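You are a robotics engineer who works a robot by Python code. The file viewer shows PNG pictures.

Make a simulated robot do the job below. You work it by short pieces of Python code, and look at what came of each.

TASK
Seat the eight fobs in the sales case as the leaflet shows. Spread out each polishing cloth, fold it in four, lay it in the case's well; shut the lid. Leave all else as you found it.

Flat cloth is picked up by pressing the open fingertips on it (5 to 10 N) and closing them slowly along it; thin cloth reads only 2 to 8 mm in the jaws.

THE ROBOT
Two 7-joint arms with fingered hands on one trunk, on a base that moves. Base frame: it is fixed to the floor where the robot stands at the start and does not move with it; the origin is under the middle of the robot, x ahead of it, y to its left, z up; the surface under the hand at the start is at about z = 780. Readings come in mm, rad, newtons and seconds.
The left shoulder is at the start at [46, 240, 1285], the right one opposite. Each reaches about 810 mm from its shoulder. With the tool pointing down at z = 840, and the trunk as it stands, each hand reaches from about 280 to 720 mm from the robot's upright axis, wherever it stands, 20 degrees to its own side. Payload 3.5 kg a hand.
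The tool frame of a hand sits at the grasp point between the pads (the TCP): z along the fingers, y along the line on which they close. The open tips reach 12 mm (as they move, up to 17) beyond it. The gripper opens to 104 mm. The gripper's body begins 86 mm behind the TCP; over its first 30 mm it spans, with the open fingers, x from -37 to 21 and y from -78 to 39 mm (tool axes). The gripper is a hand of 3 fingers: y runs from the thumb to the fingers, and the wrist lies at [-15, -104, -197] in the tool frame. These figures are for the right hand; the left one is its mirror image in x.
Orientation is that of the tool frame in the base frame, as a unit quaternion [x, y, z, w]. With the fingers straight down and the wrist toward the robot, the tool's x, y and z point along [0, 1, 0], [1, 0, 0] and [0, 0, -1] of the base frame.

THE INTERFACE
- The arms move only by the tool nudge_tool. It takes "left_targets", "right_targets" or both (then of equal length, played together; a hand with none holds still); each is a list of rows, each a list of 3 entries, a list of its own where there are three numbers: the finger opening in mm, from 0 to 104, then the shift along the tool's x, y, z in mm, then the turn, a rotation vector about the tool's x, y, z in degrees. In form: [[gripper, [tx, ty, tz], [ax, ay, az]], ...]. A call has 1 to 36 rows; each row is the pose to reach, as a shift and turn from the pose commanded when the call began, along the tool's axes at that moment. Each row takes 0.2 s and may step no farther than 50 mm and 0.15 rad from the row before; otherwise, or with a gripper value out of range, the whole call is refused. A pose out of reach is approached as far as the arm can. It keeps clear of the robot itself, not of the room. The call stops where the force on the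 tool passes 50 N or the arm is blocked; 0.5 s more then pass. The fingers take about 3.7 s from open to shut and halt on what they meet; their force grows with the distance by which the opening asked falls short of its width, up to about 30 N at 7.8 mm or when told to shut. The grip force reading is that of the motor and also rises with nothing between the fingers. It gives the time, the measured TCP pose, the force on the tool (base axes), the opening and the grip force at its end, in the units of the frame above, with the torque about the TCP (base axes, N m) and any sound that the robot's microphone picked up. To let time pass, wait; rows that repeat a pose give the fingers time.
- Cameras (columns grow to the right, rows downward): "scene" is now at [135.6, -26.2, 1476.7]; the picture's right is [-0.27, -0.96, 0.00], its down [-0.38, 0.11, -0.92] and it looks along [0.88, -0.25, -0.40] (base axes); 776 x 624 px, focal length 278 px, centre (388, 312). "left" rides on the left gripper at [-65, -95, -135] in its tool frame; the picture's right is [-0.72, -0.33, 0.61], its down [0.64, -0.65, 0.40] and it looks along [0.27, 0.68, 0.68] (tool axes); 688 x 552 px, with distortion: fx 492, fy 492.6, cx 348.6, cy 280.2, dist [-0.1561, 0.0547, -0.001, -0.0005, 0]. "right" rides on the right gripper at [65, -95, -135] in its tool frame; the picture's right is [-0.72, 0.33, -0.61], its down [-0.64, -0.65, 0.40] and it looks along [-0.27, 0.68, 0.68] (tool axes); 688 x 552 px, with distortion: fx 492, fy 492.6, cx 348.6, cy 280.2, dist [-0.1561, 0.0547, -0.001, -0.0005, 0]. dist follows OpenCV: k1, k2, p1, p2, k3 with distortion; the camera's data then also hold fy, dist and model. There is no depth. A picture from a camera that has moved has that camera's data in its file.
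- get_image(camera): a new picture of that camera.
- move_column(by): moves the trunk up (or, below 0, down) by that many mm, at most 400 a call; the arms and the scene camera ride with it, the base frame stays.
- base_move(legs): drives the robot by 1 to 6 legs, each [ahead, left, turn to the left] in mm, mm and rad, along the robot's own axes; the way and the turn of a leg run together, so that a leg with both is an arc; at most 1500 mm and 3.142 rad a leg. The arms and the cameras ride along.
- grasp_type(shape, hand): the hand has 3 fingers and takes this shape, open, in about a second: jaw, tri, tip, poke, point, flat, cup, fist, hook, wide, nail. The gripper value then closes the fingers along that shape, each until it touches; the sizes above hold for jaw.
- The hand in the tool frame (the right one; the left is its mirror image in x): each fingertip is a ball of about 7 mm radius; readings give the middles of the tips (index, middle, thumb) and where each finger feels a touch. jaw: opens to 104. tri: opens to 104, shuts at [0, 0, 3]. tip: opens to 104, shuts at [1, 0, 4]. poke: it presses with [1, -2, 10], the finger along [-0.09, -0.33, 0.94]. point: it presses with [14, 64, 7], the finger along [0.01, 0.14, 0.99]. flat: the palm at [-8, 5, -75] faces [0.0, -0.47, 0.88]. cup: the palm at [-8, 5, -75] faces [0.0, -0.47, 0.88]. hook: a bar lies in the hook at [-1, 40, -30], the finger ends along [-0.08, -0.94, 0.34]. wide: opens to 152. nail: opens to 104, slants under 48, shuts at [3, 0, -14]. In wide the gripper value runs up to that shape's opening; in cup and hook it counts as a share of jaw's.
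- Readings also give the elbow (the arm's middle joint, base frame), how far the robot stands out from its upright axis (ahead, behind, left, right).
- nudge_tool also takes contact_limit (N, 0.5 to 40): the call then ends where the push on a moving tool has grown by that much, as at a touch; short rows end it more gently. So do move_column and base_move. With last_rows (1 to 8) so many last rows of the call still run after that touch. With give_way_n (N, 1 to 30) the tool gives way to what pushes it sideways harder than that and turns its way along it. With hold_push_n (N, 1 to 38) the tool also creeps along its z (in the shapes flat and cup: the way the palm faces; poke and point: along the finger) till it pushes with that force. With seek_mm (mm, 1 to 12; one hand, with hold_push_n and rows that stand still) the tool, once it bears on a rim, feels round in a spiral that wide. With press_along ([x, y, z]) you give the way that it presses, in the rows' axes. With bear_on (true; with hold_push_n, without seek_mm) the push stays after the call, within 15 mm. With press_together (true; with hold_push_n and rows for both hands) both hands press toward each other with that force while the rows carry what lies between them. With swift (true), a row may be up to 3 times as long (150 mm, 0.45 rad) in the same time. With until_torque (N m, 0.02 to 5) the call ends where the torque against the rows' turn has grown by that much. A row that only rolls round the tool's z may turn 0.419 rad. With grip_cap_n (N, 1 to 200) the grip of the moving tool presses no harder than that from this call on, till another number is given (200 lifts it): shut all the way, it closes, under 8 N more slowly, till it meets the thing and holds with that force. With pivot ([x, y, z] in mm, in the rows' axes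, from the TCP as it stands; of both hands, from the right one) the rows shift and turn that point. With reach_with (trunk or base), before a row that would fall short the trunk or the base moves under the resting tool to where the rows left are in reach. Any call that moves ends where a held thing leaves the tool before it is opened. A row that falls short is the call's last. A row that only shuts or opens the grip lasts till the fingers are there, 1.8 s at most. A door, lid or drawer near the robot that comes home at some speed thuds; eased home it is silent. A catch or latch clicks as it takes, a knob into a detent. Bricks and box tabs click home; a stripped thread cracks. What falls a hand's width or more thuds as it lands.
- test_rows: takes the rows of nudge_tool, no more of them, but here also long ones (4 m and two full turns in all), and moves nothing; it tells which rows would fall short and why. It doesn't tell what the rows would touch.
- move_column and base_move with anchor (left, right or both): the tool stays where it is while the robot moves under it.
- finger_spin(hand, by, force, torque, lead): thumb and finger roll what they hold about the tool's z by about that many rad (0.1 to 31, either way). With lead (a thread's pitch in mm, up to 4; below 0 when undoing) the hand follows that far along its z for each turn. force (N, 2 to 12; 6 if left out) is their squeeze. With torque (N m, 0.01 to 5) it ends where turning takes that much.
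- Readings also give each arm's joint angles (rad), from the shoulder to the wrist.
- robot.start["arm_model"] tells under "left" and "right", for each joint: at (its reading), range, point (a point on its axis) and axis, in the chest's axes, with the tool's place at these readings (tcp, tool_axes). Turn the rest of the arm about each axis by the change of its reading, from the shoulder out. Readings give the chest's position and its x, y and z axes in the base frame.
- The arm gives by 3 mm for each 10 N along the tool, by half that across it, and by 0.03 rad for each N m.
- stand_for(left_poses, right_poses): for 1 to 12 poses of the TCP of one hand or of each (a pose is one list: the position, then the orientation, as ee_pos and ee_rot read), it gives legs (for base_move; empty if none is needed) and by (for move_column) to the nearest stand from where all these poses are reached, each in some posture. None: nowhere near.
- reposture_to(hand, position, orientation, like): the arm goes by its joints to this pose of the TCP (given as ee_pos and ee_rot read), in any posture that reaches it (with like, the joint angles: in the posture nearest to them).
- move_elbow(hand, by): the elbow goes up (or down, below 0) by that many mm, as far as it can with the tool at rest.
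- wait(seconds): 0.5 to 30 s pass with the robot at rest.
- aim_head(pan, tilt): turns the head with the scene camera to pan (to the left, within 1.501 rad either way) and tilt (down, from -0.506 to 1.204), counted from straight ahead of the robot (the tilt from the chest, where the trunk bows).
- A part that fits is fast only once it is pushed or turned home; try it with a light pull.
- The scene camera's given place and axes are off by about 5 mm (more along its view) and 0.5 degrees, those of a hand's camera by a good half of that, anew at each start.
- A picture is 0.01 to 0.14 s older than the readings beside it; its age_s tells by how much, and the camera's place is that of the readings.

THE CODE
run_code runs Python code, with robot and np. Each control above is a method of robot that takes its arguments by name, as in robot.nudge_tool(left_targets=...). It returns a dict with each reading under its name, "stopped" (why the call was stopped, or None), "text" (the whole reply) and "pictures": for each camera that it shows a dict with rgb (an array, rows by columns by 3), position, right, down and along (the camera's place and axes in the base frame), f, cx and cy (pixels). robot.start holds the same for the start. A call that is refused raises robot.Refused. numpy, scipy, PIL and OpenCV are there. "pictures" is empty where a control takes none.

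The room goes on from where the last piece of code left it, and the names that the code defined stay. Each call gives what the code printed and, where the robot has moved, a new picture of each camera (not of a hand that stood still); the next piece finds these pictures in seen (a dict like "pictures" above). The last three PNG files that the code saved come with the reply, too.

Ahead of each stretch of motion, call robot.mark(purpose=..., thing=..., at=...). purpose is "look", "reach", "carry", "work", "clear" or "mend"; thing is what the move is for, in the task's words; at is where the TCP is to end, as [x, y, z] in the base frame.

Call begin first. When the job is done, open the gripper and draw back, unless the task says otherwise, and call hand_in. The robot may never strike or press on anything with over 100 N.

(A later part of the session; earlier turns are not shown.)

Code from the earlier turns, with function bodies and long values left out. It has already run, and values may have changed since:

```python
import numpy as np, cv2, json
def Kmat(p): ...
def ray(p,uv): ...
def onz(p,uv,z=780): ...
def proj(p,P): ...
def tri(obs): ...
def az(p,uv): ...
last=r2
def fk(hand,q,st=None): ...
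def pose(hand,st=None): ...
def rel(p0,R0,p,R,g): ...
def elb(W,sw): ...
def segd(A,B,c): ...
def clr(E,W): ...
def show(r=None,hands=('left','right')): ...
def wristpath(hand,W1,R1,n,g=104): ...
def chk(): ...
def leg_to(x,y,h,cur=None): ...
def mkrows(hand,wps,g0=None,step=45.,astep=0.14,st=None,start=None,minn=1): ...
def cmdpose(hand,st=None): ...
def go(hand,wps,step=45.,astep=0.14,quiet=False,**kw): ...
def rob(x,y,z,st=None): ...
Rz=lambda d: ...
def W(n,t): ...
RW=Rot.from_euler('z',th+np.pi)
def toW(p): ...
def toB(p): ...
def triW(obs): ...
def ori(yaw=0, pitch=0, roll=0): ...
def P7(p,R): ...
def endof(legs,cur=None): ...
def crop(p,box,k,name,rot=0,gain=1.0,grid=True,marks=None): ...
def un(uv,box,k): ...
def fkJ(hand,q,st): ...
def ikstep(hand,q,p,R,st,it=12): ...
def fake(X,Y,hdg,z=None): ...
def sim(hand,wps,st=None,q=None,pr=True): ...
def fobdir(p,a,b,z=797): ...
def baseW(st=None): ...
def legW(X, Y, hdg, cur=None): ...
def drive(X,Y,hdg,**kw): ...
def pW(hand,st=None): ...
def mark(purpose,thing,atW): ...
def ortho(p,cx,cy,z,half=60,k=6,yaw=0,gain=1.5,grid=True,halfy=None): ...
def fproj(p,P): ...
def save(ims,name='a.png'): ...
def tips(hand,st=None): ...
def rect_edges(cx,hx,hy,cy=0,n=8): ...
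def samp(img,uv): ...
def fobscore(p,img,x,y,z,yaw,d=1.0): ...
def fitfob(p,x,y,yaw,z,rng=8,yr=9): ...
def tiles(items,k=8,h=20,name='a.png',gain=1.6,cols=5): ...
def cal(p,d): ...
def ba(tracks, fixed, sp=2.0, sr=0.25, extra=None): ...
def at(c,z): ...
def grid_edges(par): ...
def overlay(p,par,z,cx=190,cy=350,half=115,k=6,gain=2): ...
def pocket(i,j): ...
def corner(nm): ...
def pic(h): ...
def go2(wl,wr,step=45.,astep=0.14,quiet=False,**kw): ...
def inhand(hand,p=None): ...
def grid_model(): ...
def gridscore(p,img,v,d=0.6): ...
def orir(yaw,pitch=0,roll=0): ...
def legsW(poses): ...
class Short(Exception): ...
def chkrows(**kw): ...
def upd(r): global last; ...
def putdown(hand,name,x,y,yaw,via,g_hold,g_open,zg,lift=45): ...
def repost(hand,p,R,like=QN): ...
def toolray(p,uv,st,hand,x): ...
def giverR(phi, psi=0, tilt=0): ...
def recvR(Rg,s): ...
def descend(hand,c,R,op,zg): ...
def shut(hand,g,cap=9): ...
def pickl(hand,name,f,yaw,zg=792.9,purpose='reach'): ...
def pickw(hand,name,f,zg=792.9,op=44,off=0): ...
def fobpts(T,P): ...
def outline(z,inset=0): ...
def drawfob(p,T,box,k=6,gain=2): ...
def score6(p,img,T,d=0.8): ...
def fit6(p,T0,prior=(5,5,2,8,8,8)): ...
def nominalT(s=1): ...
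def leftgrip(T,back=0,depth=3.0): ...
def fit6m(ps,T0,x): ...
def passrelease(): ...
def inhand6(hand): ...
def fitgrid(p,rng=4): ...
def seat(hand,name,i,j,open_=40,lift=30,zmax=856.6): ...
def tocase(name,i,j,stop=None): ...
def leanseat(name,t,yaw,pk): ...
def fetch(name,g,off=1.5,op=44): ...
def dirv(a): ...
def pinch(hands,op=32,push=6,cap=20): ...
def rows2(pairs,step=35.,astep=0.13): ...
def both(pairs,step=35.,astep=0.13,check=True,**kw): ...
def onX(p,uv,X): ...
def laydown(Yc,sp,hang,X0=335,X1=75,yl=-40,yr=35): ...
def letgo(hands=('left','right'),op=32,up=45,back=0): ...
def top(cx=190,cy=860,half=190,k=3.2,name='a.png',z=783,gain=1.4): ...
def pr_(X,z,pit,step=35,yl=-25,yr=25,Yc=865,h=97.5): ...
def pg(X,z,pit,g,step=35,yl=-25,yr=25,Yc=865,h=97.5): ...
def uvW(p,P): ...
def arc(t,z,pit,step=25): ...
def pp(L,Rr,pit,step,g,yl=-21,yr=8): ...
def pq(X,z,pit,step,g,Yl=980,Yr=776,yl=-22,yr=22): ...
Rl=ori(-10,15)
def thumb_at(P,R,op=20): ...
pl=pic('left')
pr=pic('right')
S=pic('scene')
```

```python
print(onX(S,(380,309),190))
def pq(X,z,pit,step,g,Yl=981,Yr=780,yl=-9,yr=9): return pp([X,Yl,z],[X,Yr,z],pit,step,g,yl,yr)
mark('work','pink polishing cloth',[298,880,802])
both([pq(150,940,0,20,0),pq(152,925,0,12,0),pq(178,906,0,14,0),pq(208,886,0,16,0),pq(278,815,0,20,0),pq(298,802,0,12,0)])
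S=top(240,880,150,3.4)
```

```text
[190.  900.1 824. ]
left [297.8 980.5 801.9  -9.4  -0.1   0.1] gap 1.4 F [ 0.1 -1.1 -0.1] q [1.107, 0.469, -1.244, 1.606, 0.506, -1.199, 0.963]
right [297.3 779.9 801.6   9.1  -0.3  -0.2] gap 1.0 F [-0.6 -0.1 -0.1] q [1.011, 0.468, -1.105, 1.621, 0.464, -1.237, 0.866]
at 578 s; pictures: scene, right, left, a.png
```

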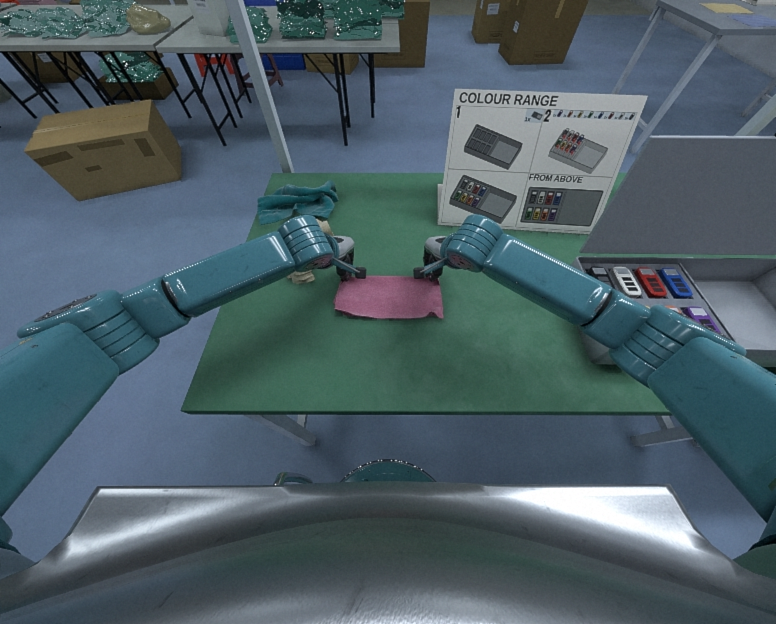

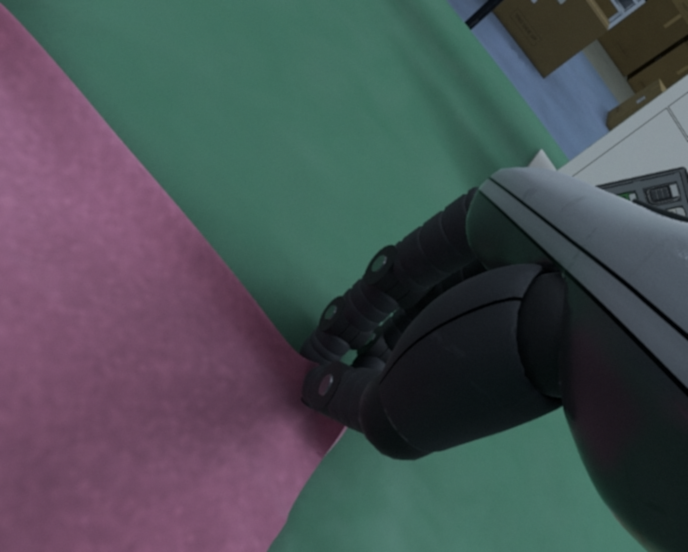

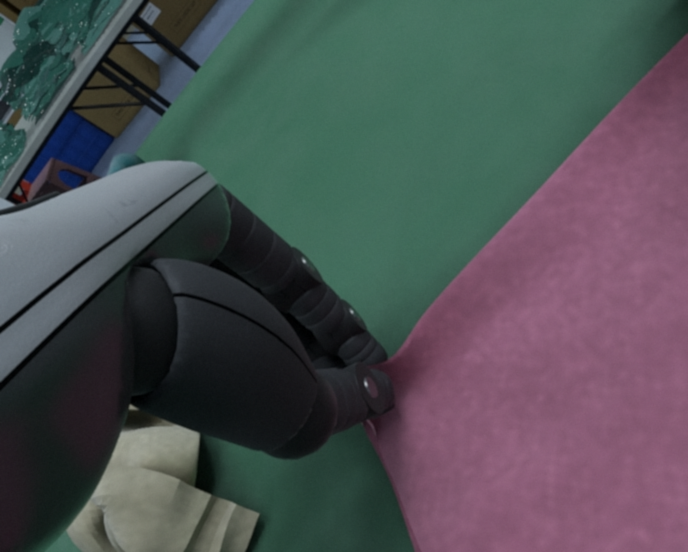

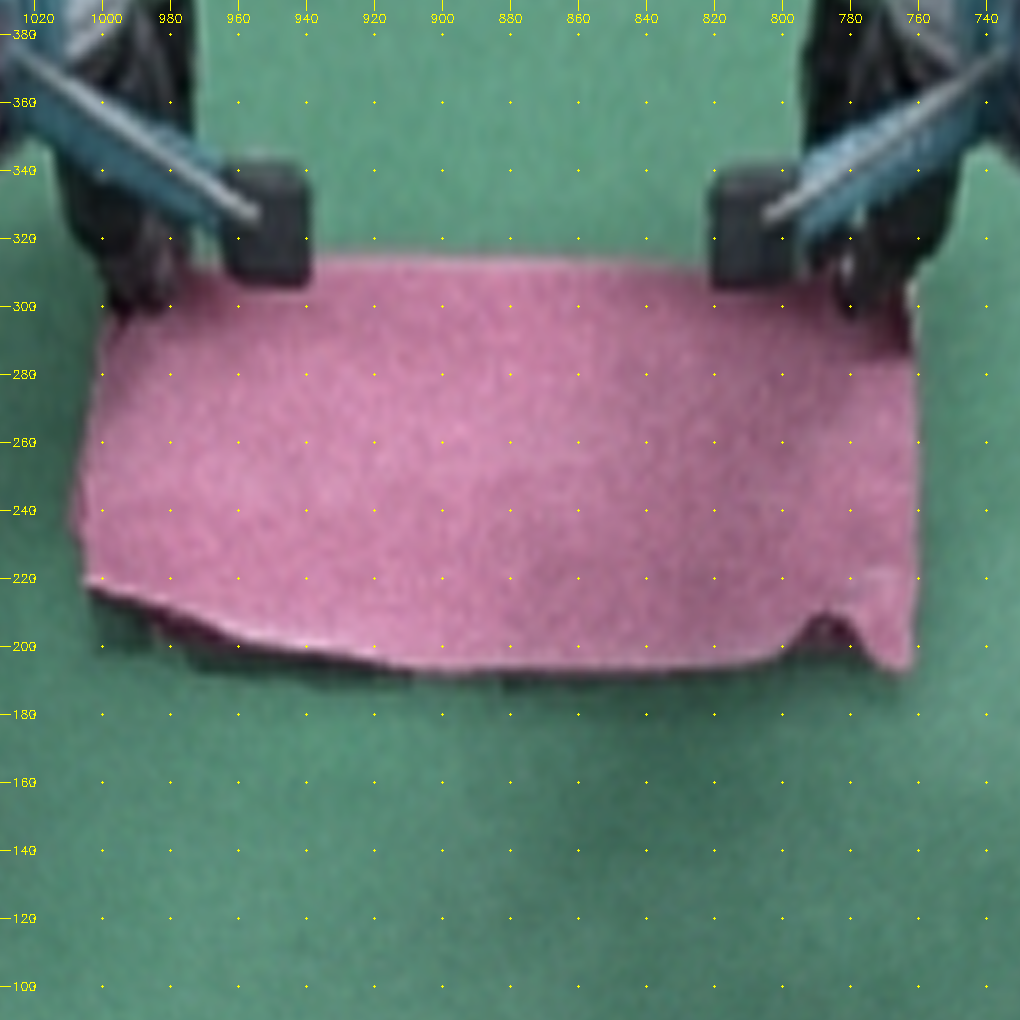

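```python
mark('clear','pink polishing cloth',[298,880,840])
both([pq(298,802,0,12,24),pq(298,802,0,12,24),pq(300,840,0,20,30)])
mark('reach','pink polishing cloth',[250,882,840])
go2([(toB([190,1085,880]),ori(-40,0),30)],[(toB([250,882,840]),ori(90,0),54)],quiet=True)
print(pW('left'),pW('right'))
S=top(240,880,150,3.4)
pl=pic('left');save(ortho(pl,250,930,785,90,5,gain=1.7,halfy=110),'b.png')
```

```text
left [299.7 981.4 839.6  -8.9  -0.1   0.1] gap 28.7 F [ 0.3 -0.5 -1.2] q [1.157, 0.48, -1.204, 1.663, 0.559, -1.288, 0.953]
right [299.7 779.9 839.5   8.7  -0.1   0.1] gap 28.0 F [-0.2 -0.1 -0.1] q [1.058, 0.476, -1.066, 1.681, 0.511, -1.323, 0.857]
[ 189.5 1084.4  879.2  -39.8    0.    -0.2] [249.9 882.9 840.6  90.1   0.2  -0.1]
at 582 s; pictures: scene, right, left, a.png, b.png
```

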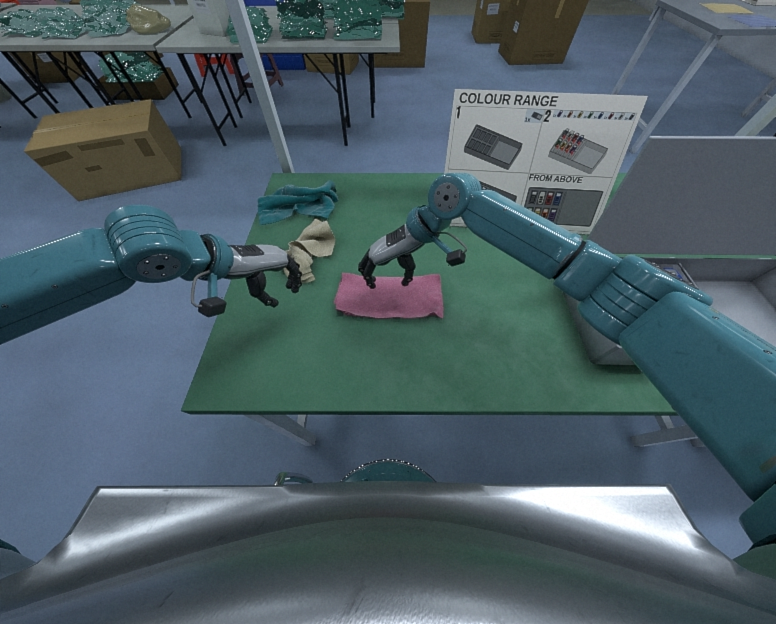

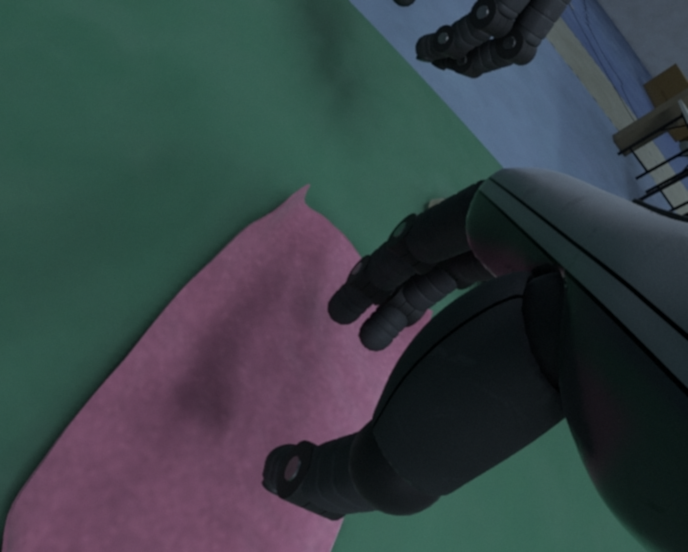

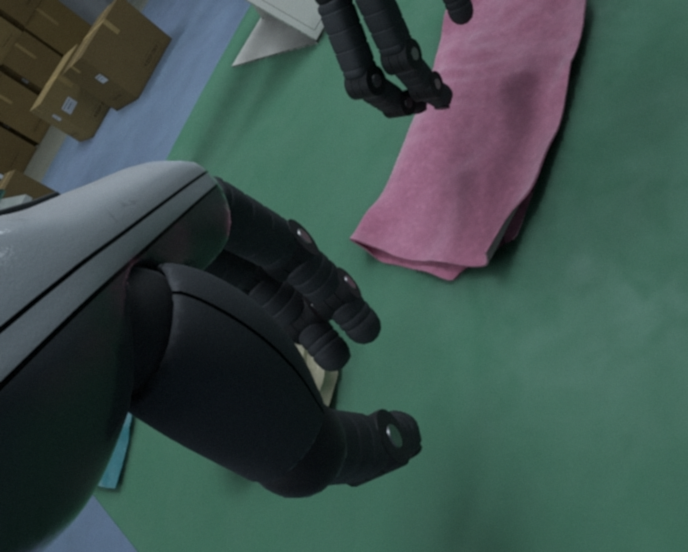

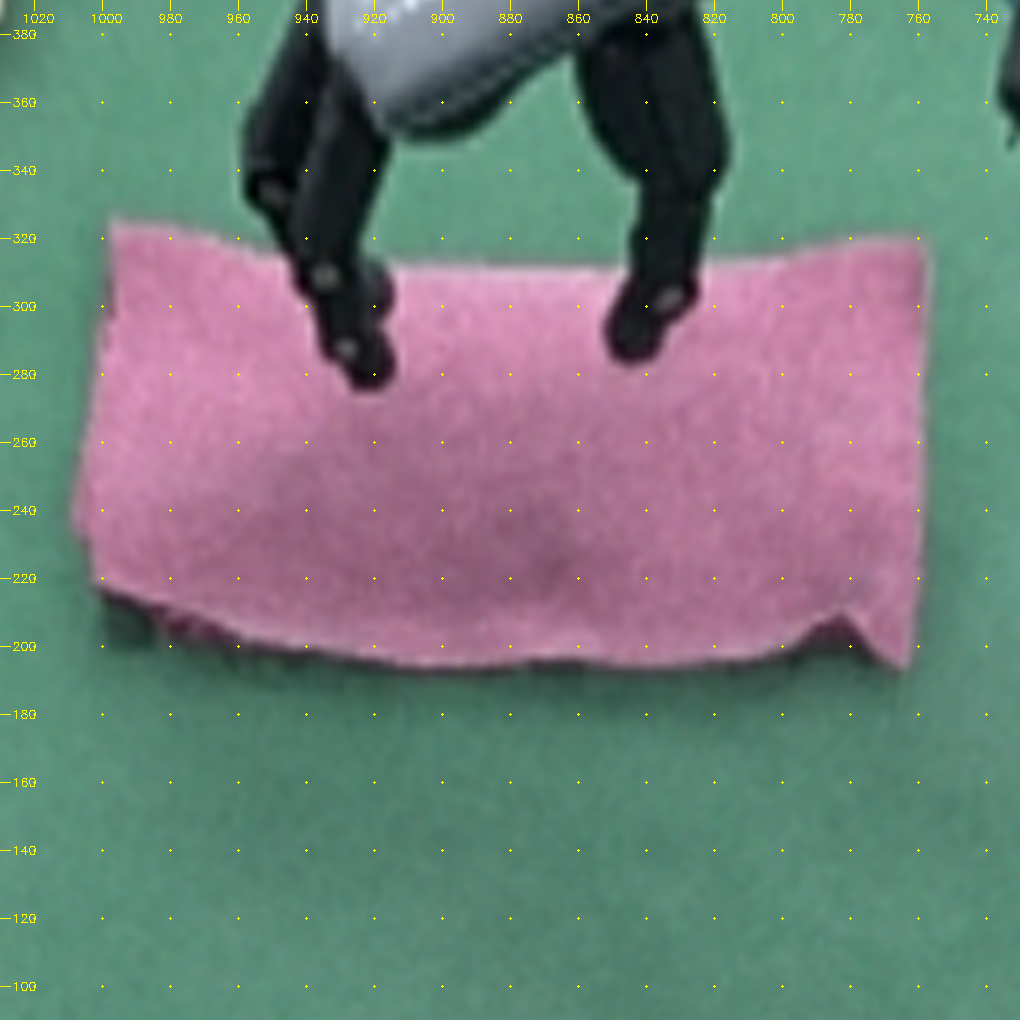

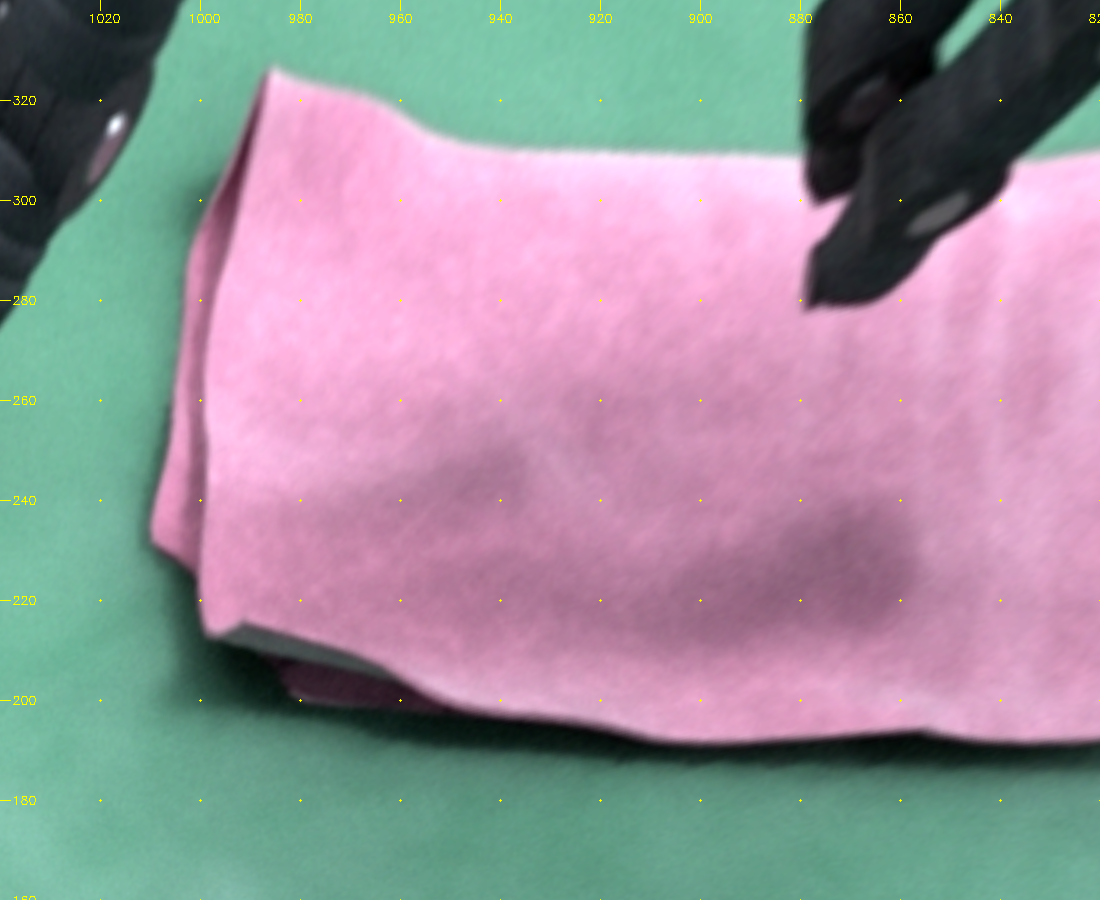

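```python
mark('work','pink polishing cloth',[247,882,955])
go('right',[(toB([247,882,812]),None,54),(toB([247,882,798]),None,54,8)],quiet=True)
pinch(['right'],54,8)
go('right',[(toB([247,882,820]),None,0,10),(toB([247,882,955]),None,0,28)],quiet=True)
print(pW('right'),last['right_finger_gap'])
S=pic('scene');crop(S,(320,190,460,310),8,'a.png',gain=1.6)
```

```text
right [248.5 882.5 792.6  89.9   0.4  -0.3] gap 8.8 gf 20.0 F [-0.5, 0.2, 6.8] None
[]
[246.4 881.5 951.   90.    0.1  -0.2] 5.9
at 591 s; pictures: scene, right, a.png
```

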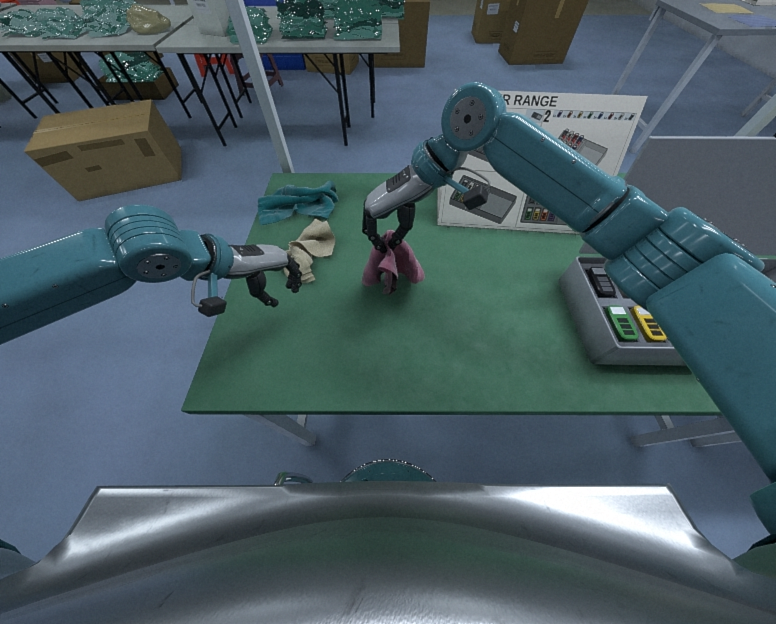

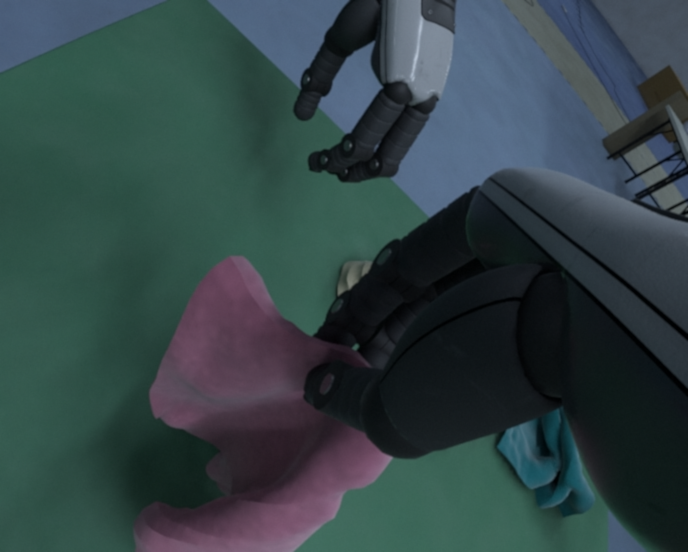

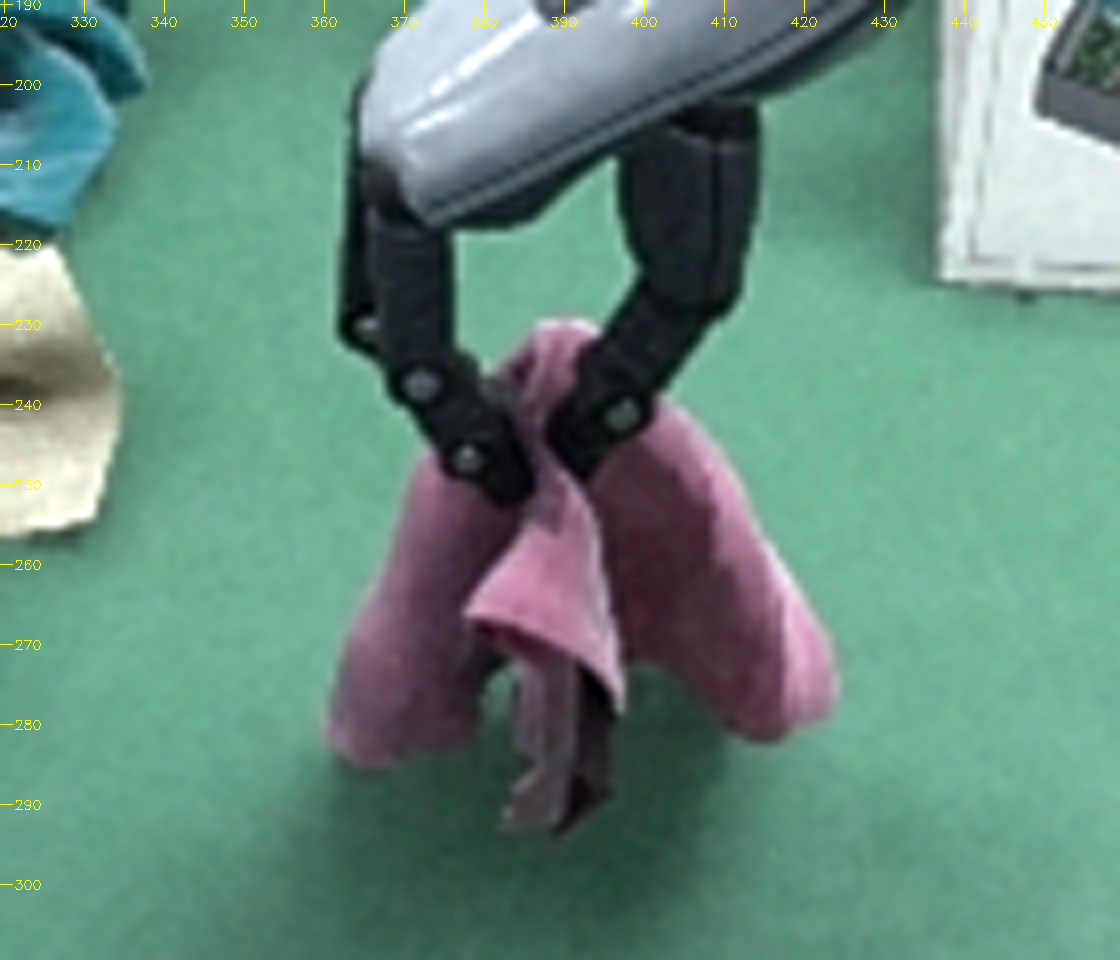

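```python
wr=[(toB([250,850,975]),ori(3,0,28),0)];wl=[(toB([245,985,965]),ori(-8,0,-15),50)]
a=mkrows('left',wl,step=30);b=mkrows('right',wr,step=30);n=max(len(a),len(b));a+=[a[-1]]*(n-len(a));b+=[b[-1]]*(n-len(b))
print(chkrows(left_targets=a,right_targets=b))
mark('mend','pink polishing cloth',[250,850,975])
go2(wl,wr,step=30,quiet=True);print(pW('left'),pW('right'),last['right_finger_gap'])
S=pic('scene');crop(S,(330,200,470,320),8,'a.png',gain=1.6)
```

```text
['every row is in reach']
[244.4 985.  965.7  -8.   -0.1 -15.2] [250.6 849.7 975.2   2.8   0.   28.3] 5.6
at 596 s; pictures: scene, right, left, a.png
```

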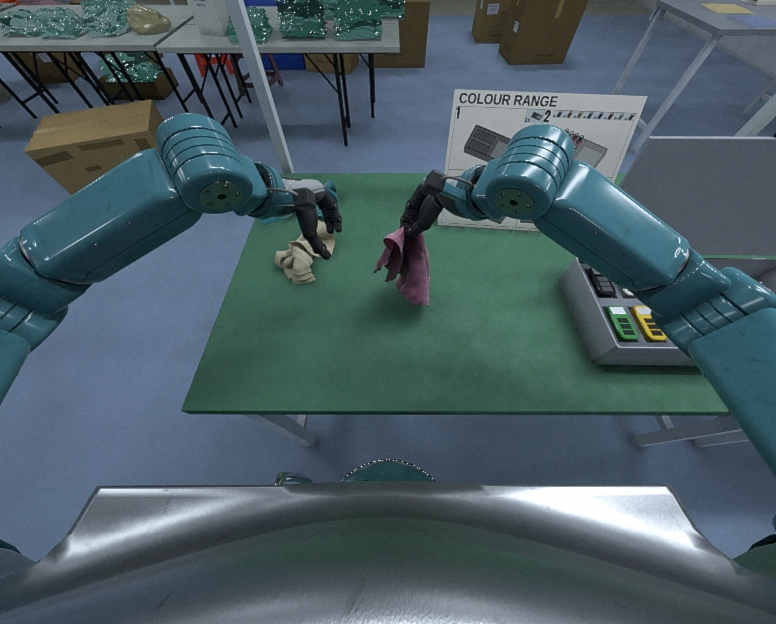

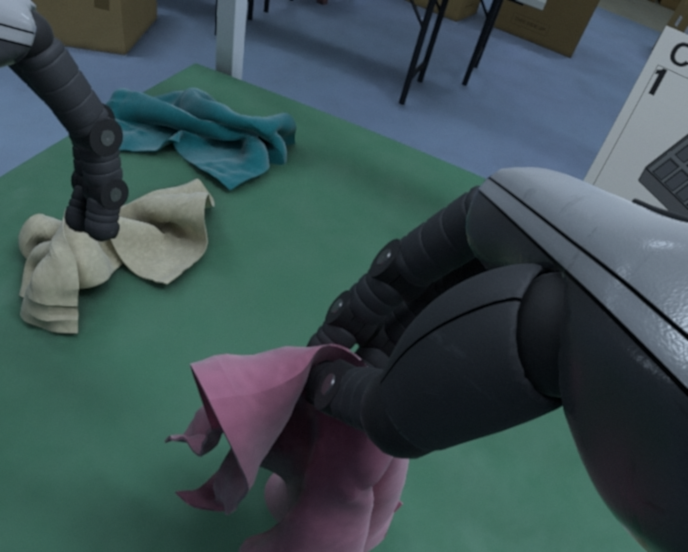

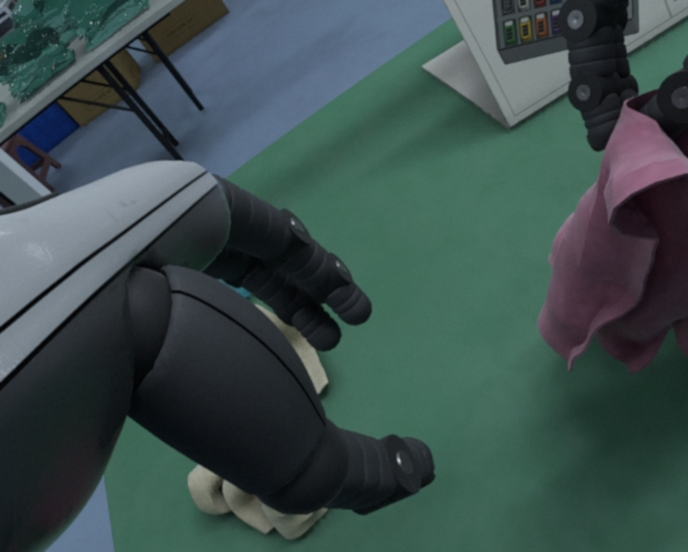

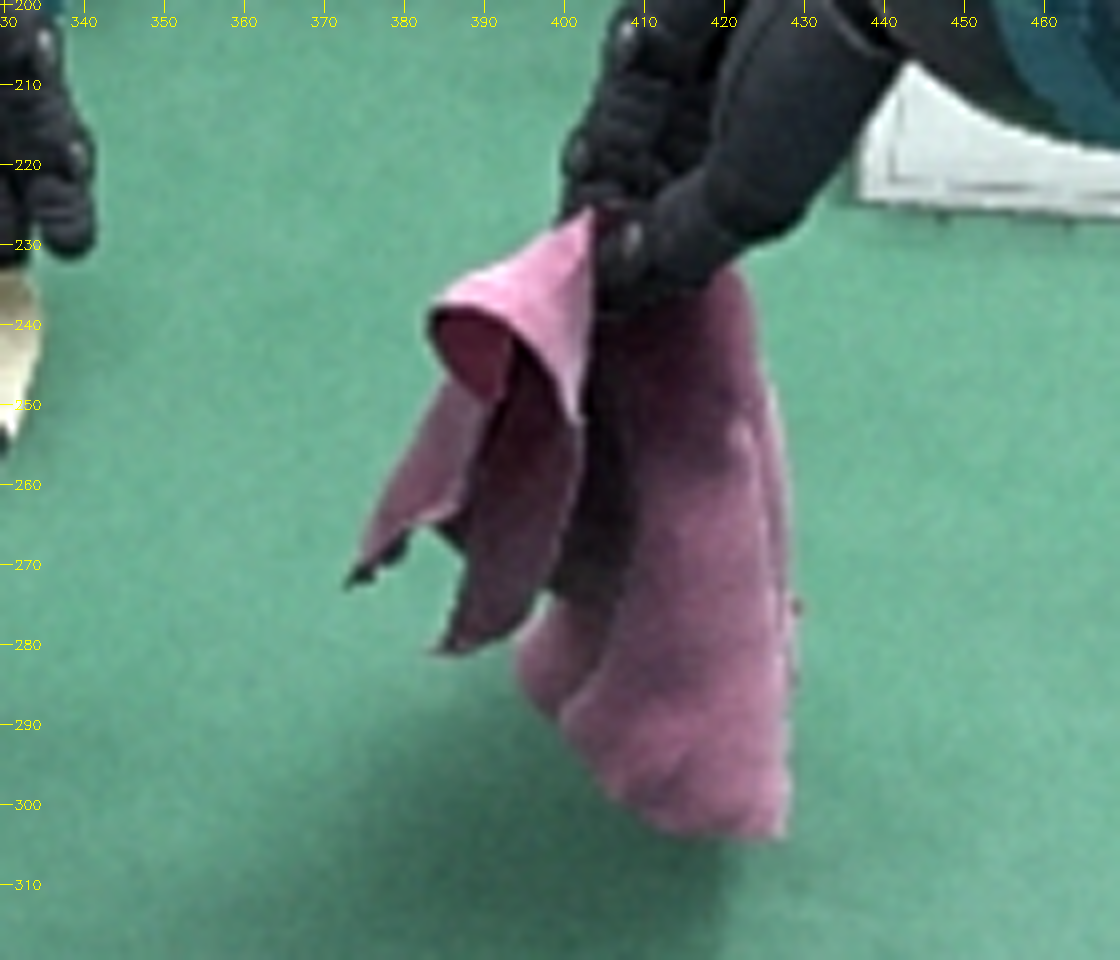

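```python
pl=pic('left');pr=pic('right')
crop(pr,(140,320,440,552),4,'a.png',gain=1.8);crop(pl,(510,70,688,390),3.5,'b.png',gain=1.9)
print('far corner',triW([(S,(372.5,273)),(pr,(165,440))]),triW([(S,(372.5,273)),(pl,(570,368))]))
print('near corner',triW([(S,(383.5,281)),(pr,(177,493))]))
print('mouth',triW([(S,(385,238)),(pr,(191,364))]))
for X in (200,230,260): print(X,onX(S,(427,304),X),onX(S,(400,290),X),onX(S,(420,232),X))
```

```text
far corner (array([229.2, 913.3, 892.2]), [0.4, 0.4]) (array([229.2, 913.2, 893.1]), [0.5, 0.5])
near corner (array([210. , 892.8, 892.2]), [0.8, 0.8])
mouth (array([223.7, 888.9, 988. ]), [0.7, 0.7])
200 [200.  801.8 827.4] [200.  860.1 876.2] [ 200.   835.3 1020.9]
230 [230.  794.2 783. ] [230.  857.9 836.3] [230.  830.8 994.4]
260 [260.  786.7 738.5] [260.  855.7 796.3] [260.  826.3 967.8]
at 598 s; pictures: a.png, b.png
```

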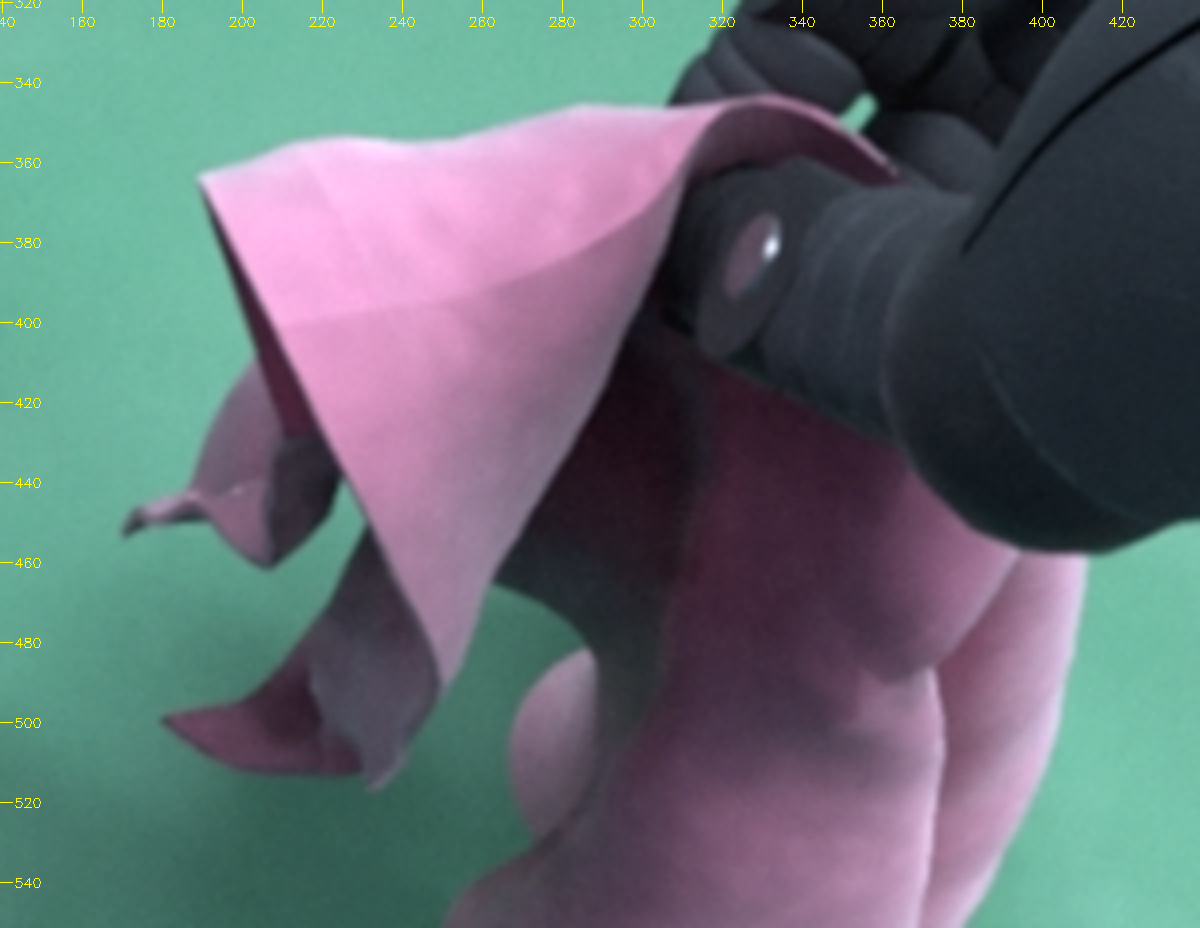

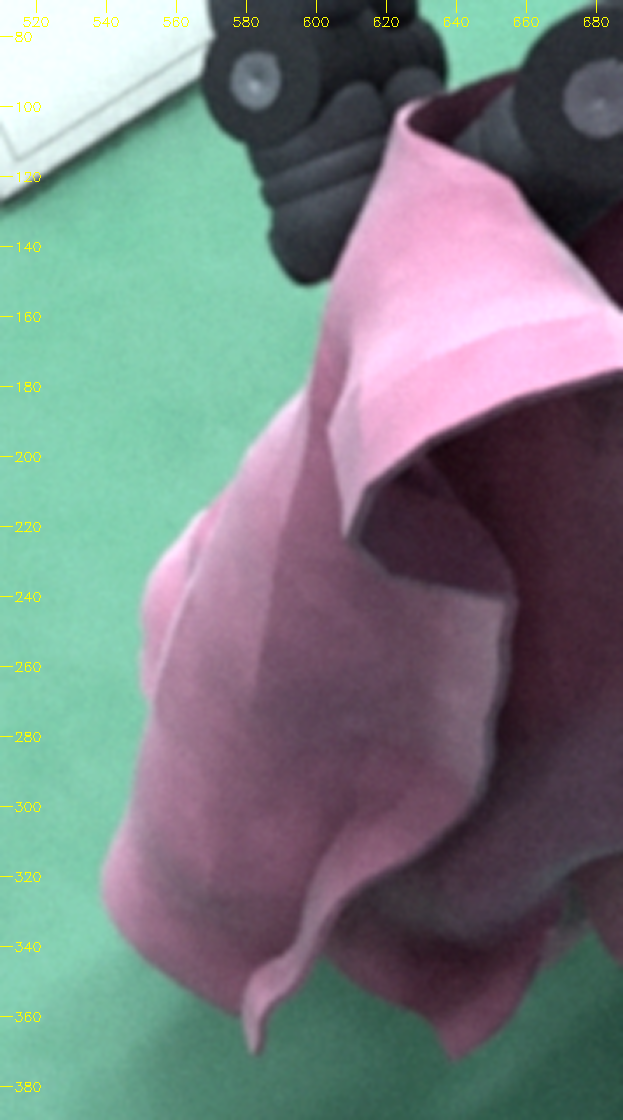

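```python
Rl=ori(20,0,-60);T=np.array([212,884,901.]);zl=RW.inv().apply(Rl.apply([0,0,1]))
wl=[(toB(T-50*zl),Rl,20)]
print(chkrows(left_targets=mkrows('left',wl+[(toB(T),None,20)])))
mark('mend','pink polishing cloth',T)
go('left',wl,step=30,quiet=True);print(pW('left'))
S=pic('scene');pl=pic('left');pr=pic('right');crop(S,(330,200,470,320),8,'a.png',gain=1.6)
```

```text
['every row is in reach']
[197.6 924.7 925.3  20.1   0.1 -59.9]
at 600 s; pictures: scene, left, a.png
```

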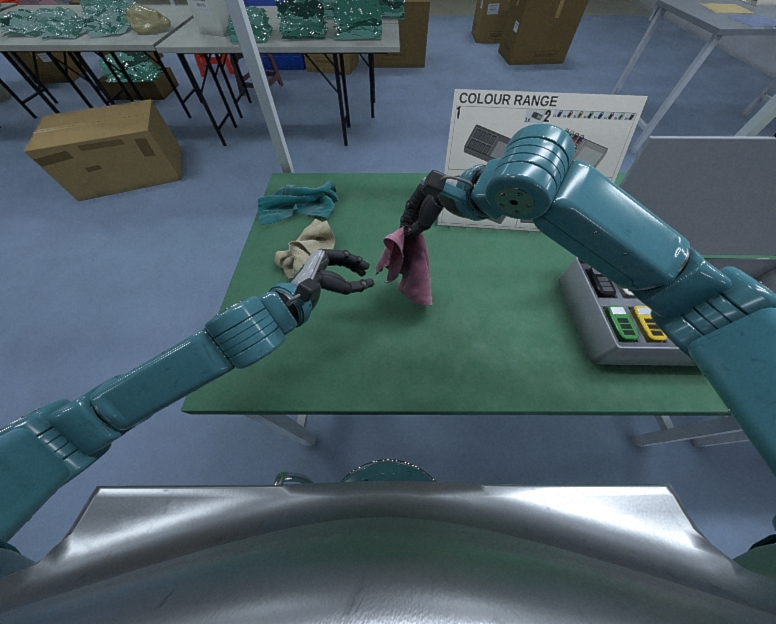

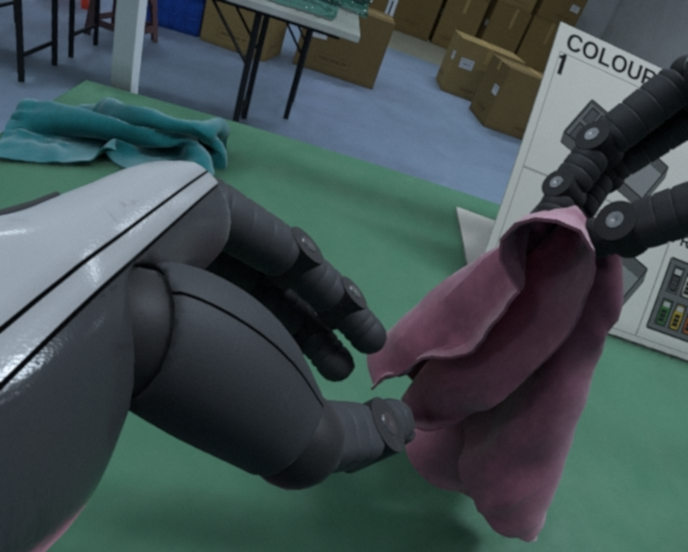

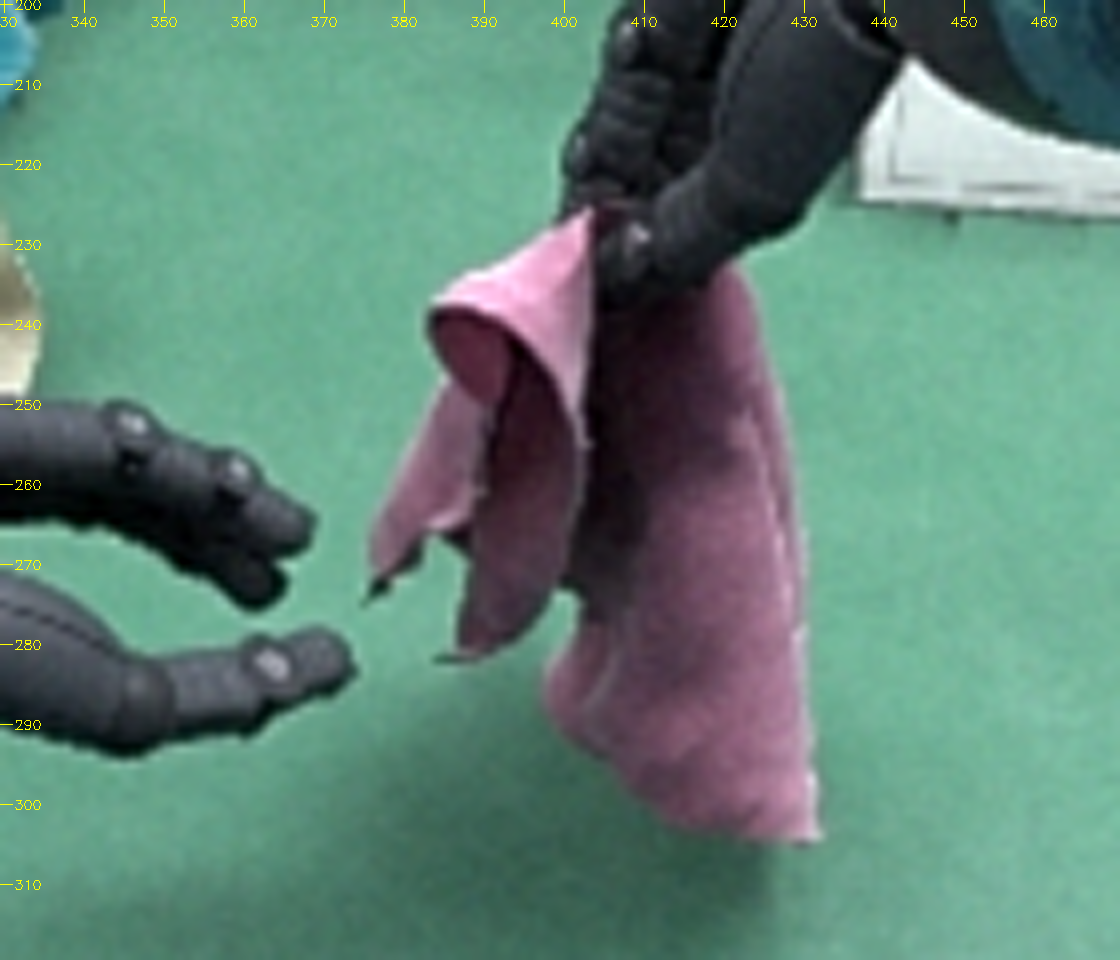

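```python
crop(pl,(350,200,630,480),4,'a.png',gain=1.9);crop(pr,(140,340,340,540),5,'b.png',gain=1.9)
def curve3(pa,ca,pb,cb,n=4):
    cb=np.array(cb,float);dense=np.vstack([np.linspace(cb[i],cb[i+1],20,endpoint=False) for i in range(len(cb)-1)]+[cb[-1:]])
    rb=ray(pb,dense);ob=pb['position'];out=[]
    for uv in ca:
        ra=ray(pa,uv)[0];oa=pa['position'];nrm=np.cross(ra,rb);nrm/=np.linalg.norm(nrm,axis=1)[:,None]
        d=np.abs(nrm@(ob-oa));i=d.argmin();X,e=tri([(pa,uv),(pb,tuple(dense[i]))]);out.append(toW(X));print(uv,toW(X).round(),round(d[i],1),dense[i].round())
    return np.array(out)
_=curve3(pl,[(592,250),(580,320),(525,382),(462,420),(420,429)],S,[(394,241),(399,248),(402,255),(401,265),(398,273),(393,279),(389,282),(384,282)])
```

```text
(592, 250) [208. 872. 992.] 0.2 [395. 243.]
(580, 320) [206. 860. 967.] 0.3 [402. 255.]
(525, 382) [205. 863. 933.] 0.2 [400. 269.]
(462, 420) [208. 874. 901.] 0.2 [393. 279.]
(420, 429) [218. 881. 878.] 0.3 [389. 282.]
at 600 s; pictures: a.png, b.png
```

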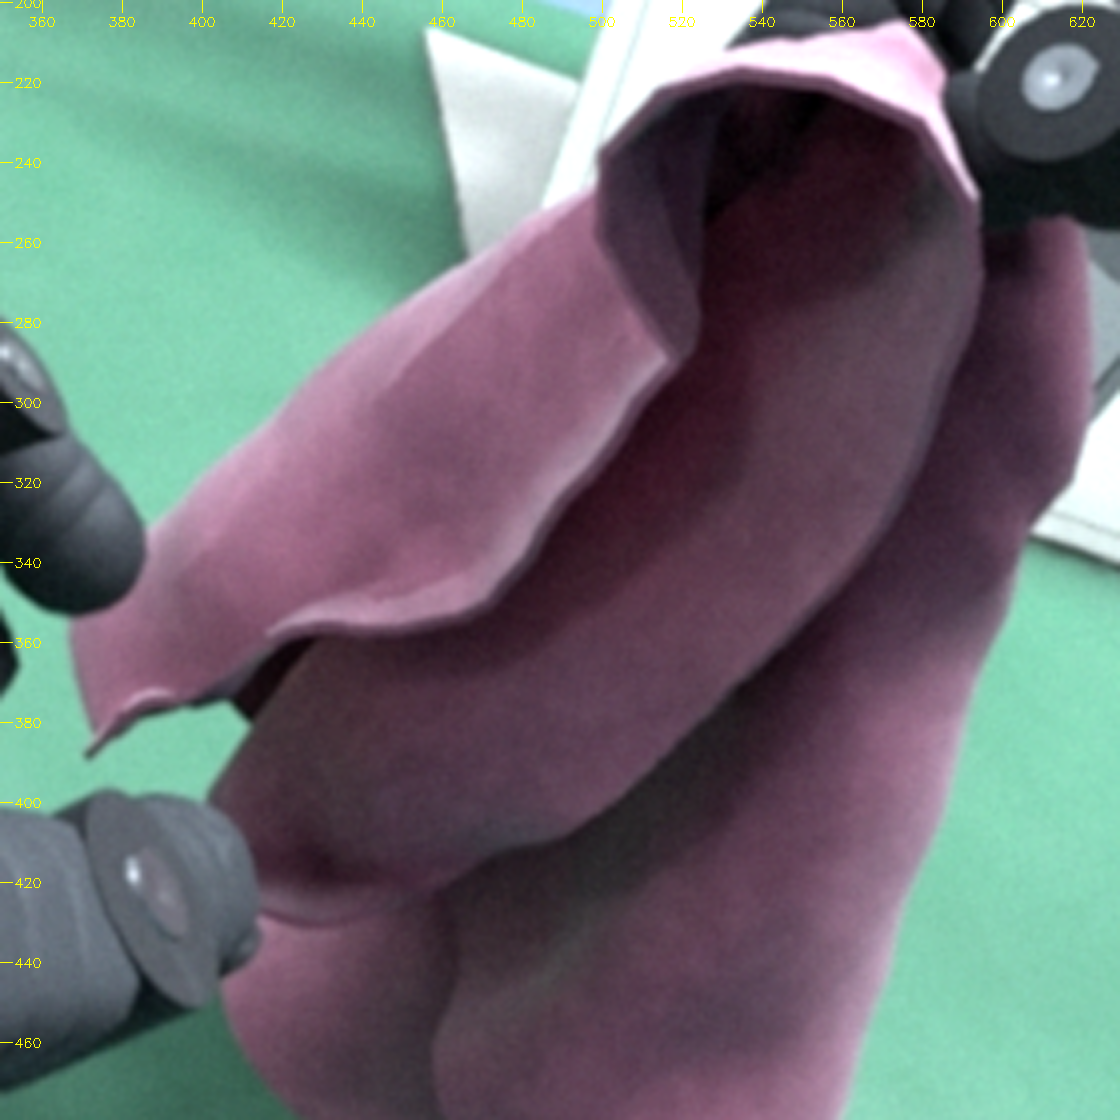

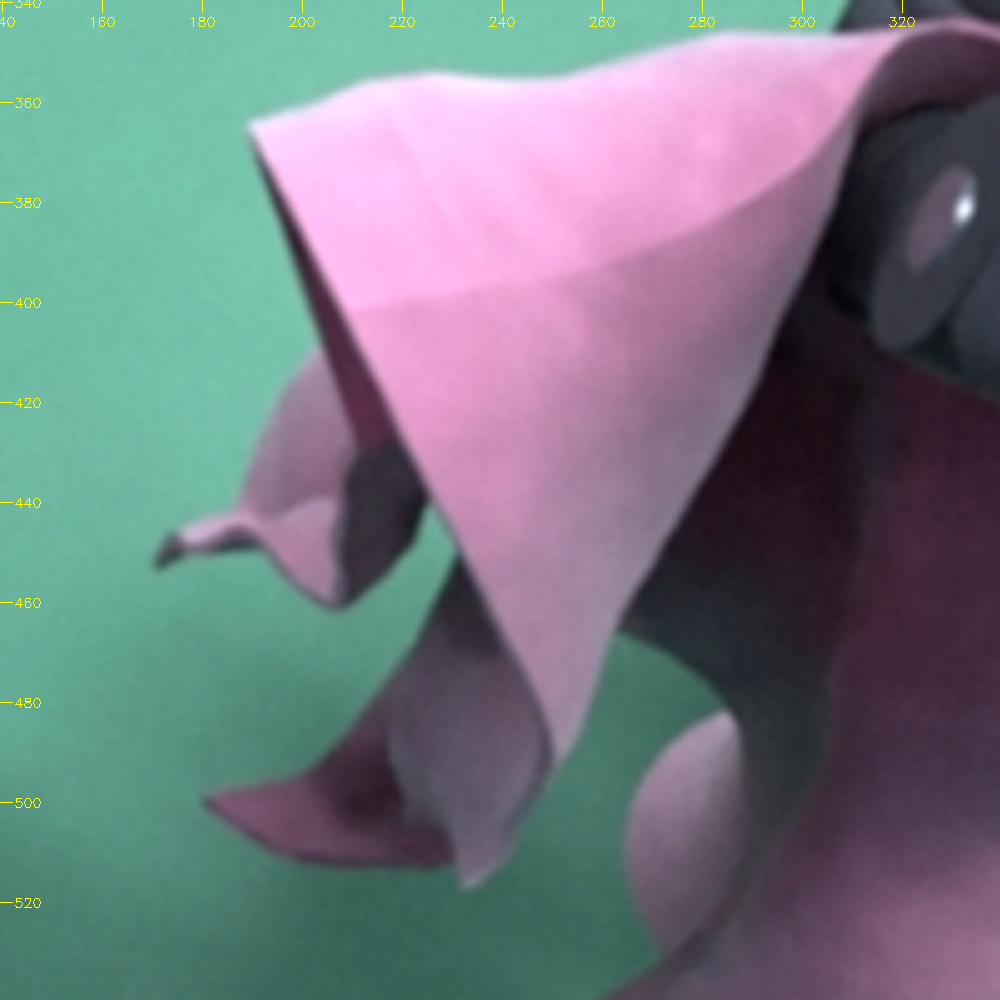

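```python
print('tip',triW([(pl,(371,388)),(pr,(171,453)),(S,(374.5,275))]))
_=curve3(pl,[(385,373),(405,372),(418,357),(445,355),(470,350)],pr,[(171,453),(176,448),(190,445),(207,461),(207,435)])
print('side')
_=curve3(pl,[(370,375),(367,358),(385,333),(420,295)],S,[(375,275),(376,269),(377,264),(381,256),(385,248)])
print('near tip',triW([(pr,(181,499)),(S,(383.7,282))]))
```

```text
tip (array([226.8, 908.9, 888.5]), [0.1, 1.1, 1.0])
(385, 373) [244. 899. 882.] 0.2 [207. 438.]
(405, 372) [236. 894. 894.] 0.0 [207. 445.]
(418, 357) [235. 893. 906.] 0.2 [207. 439.]
(445, 355) [222. 889. 922.] 0.0 [197. 451.]
(470, 350) [220. 882. 930.] 0.0 [207. 457.]
side
(370, 375) [237. 908. 886.] 0.2 [376. 272.]
(367, 358) [253. 907. 881.] 0.0 [376. 268.]
(385, 333) [260. 902. 893.] 0.2 [379. 261.]
(420, 295) [269. 891. 914.] 0.2 [384. 250.]
near tip (array([210. , 891.5, 888.3]), [0.2, 0.2])
at 600 s; pictures: none, as the robot has not moved
```

```python
mark('mend','pink polishing cloth',[240,790,828])
go2([(toB([215,985,920]),ori(0,0,-35),26),(toB([205,985,870]),ori(-50,0,0),26)],[(toB([245,790,950]),None,0),(toB([245,790,940]),None,0)],step=30,quiet=True)
go('right',[(toB([245,850,880]),None,0,18),(toB([245,835,858]),None,0,14),(toB([245,795,828]),ori(3,0,20),0,14)],quiet=True)
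S=top(240,860,150,3.4)
```

```text
at 606 s; pictures: scene, right, left, a.png
```

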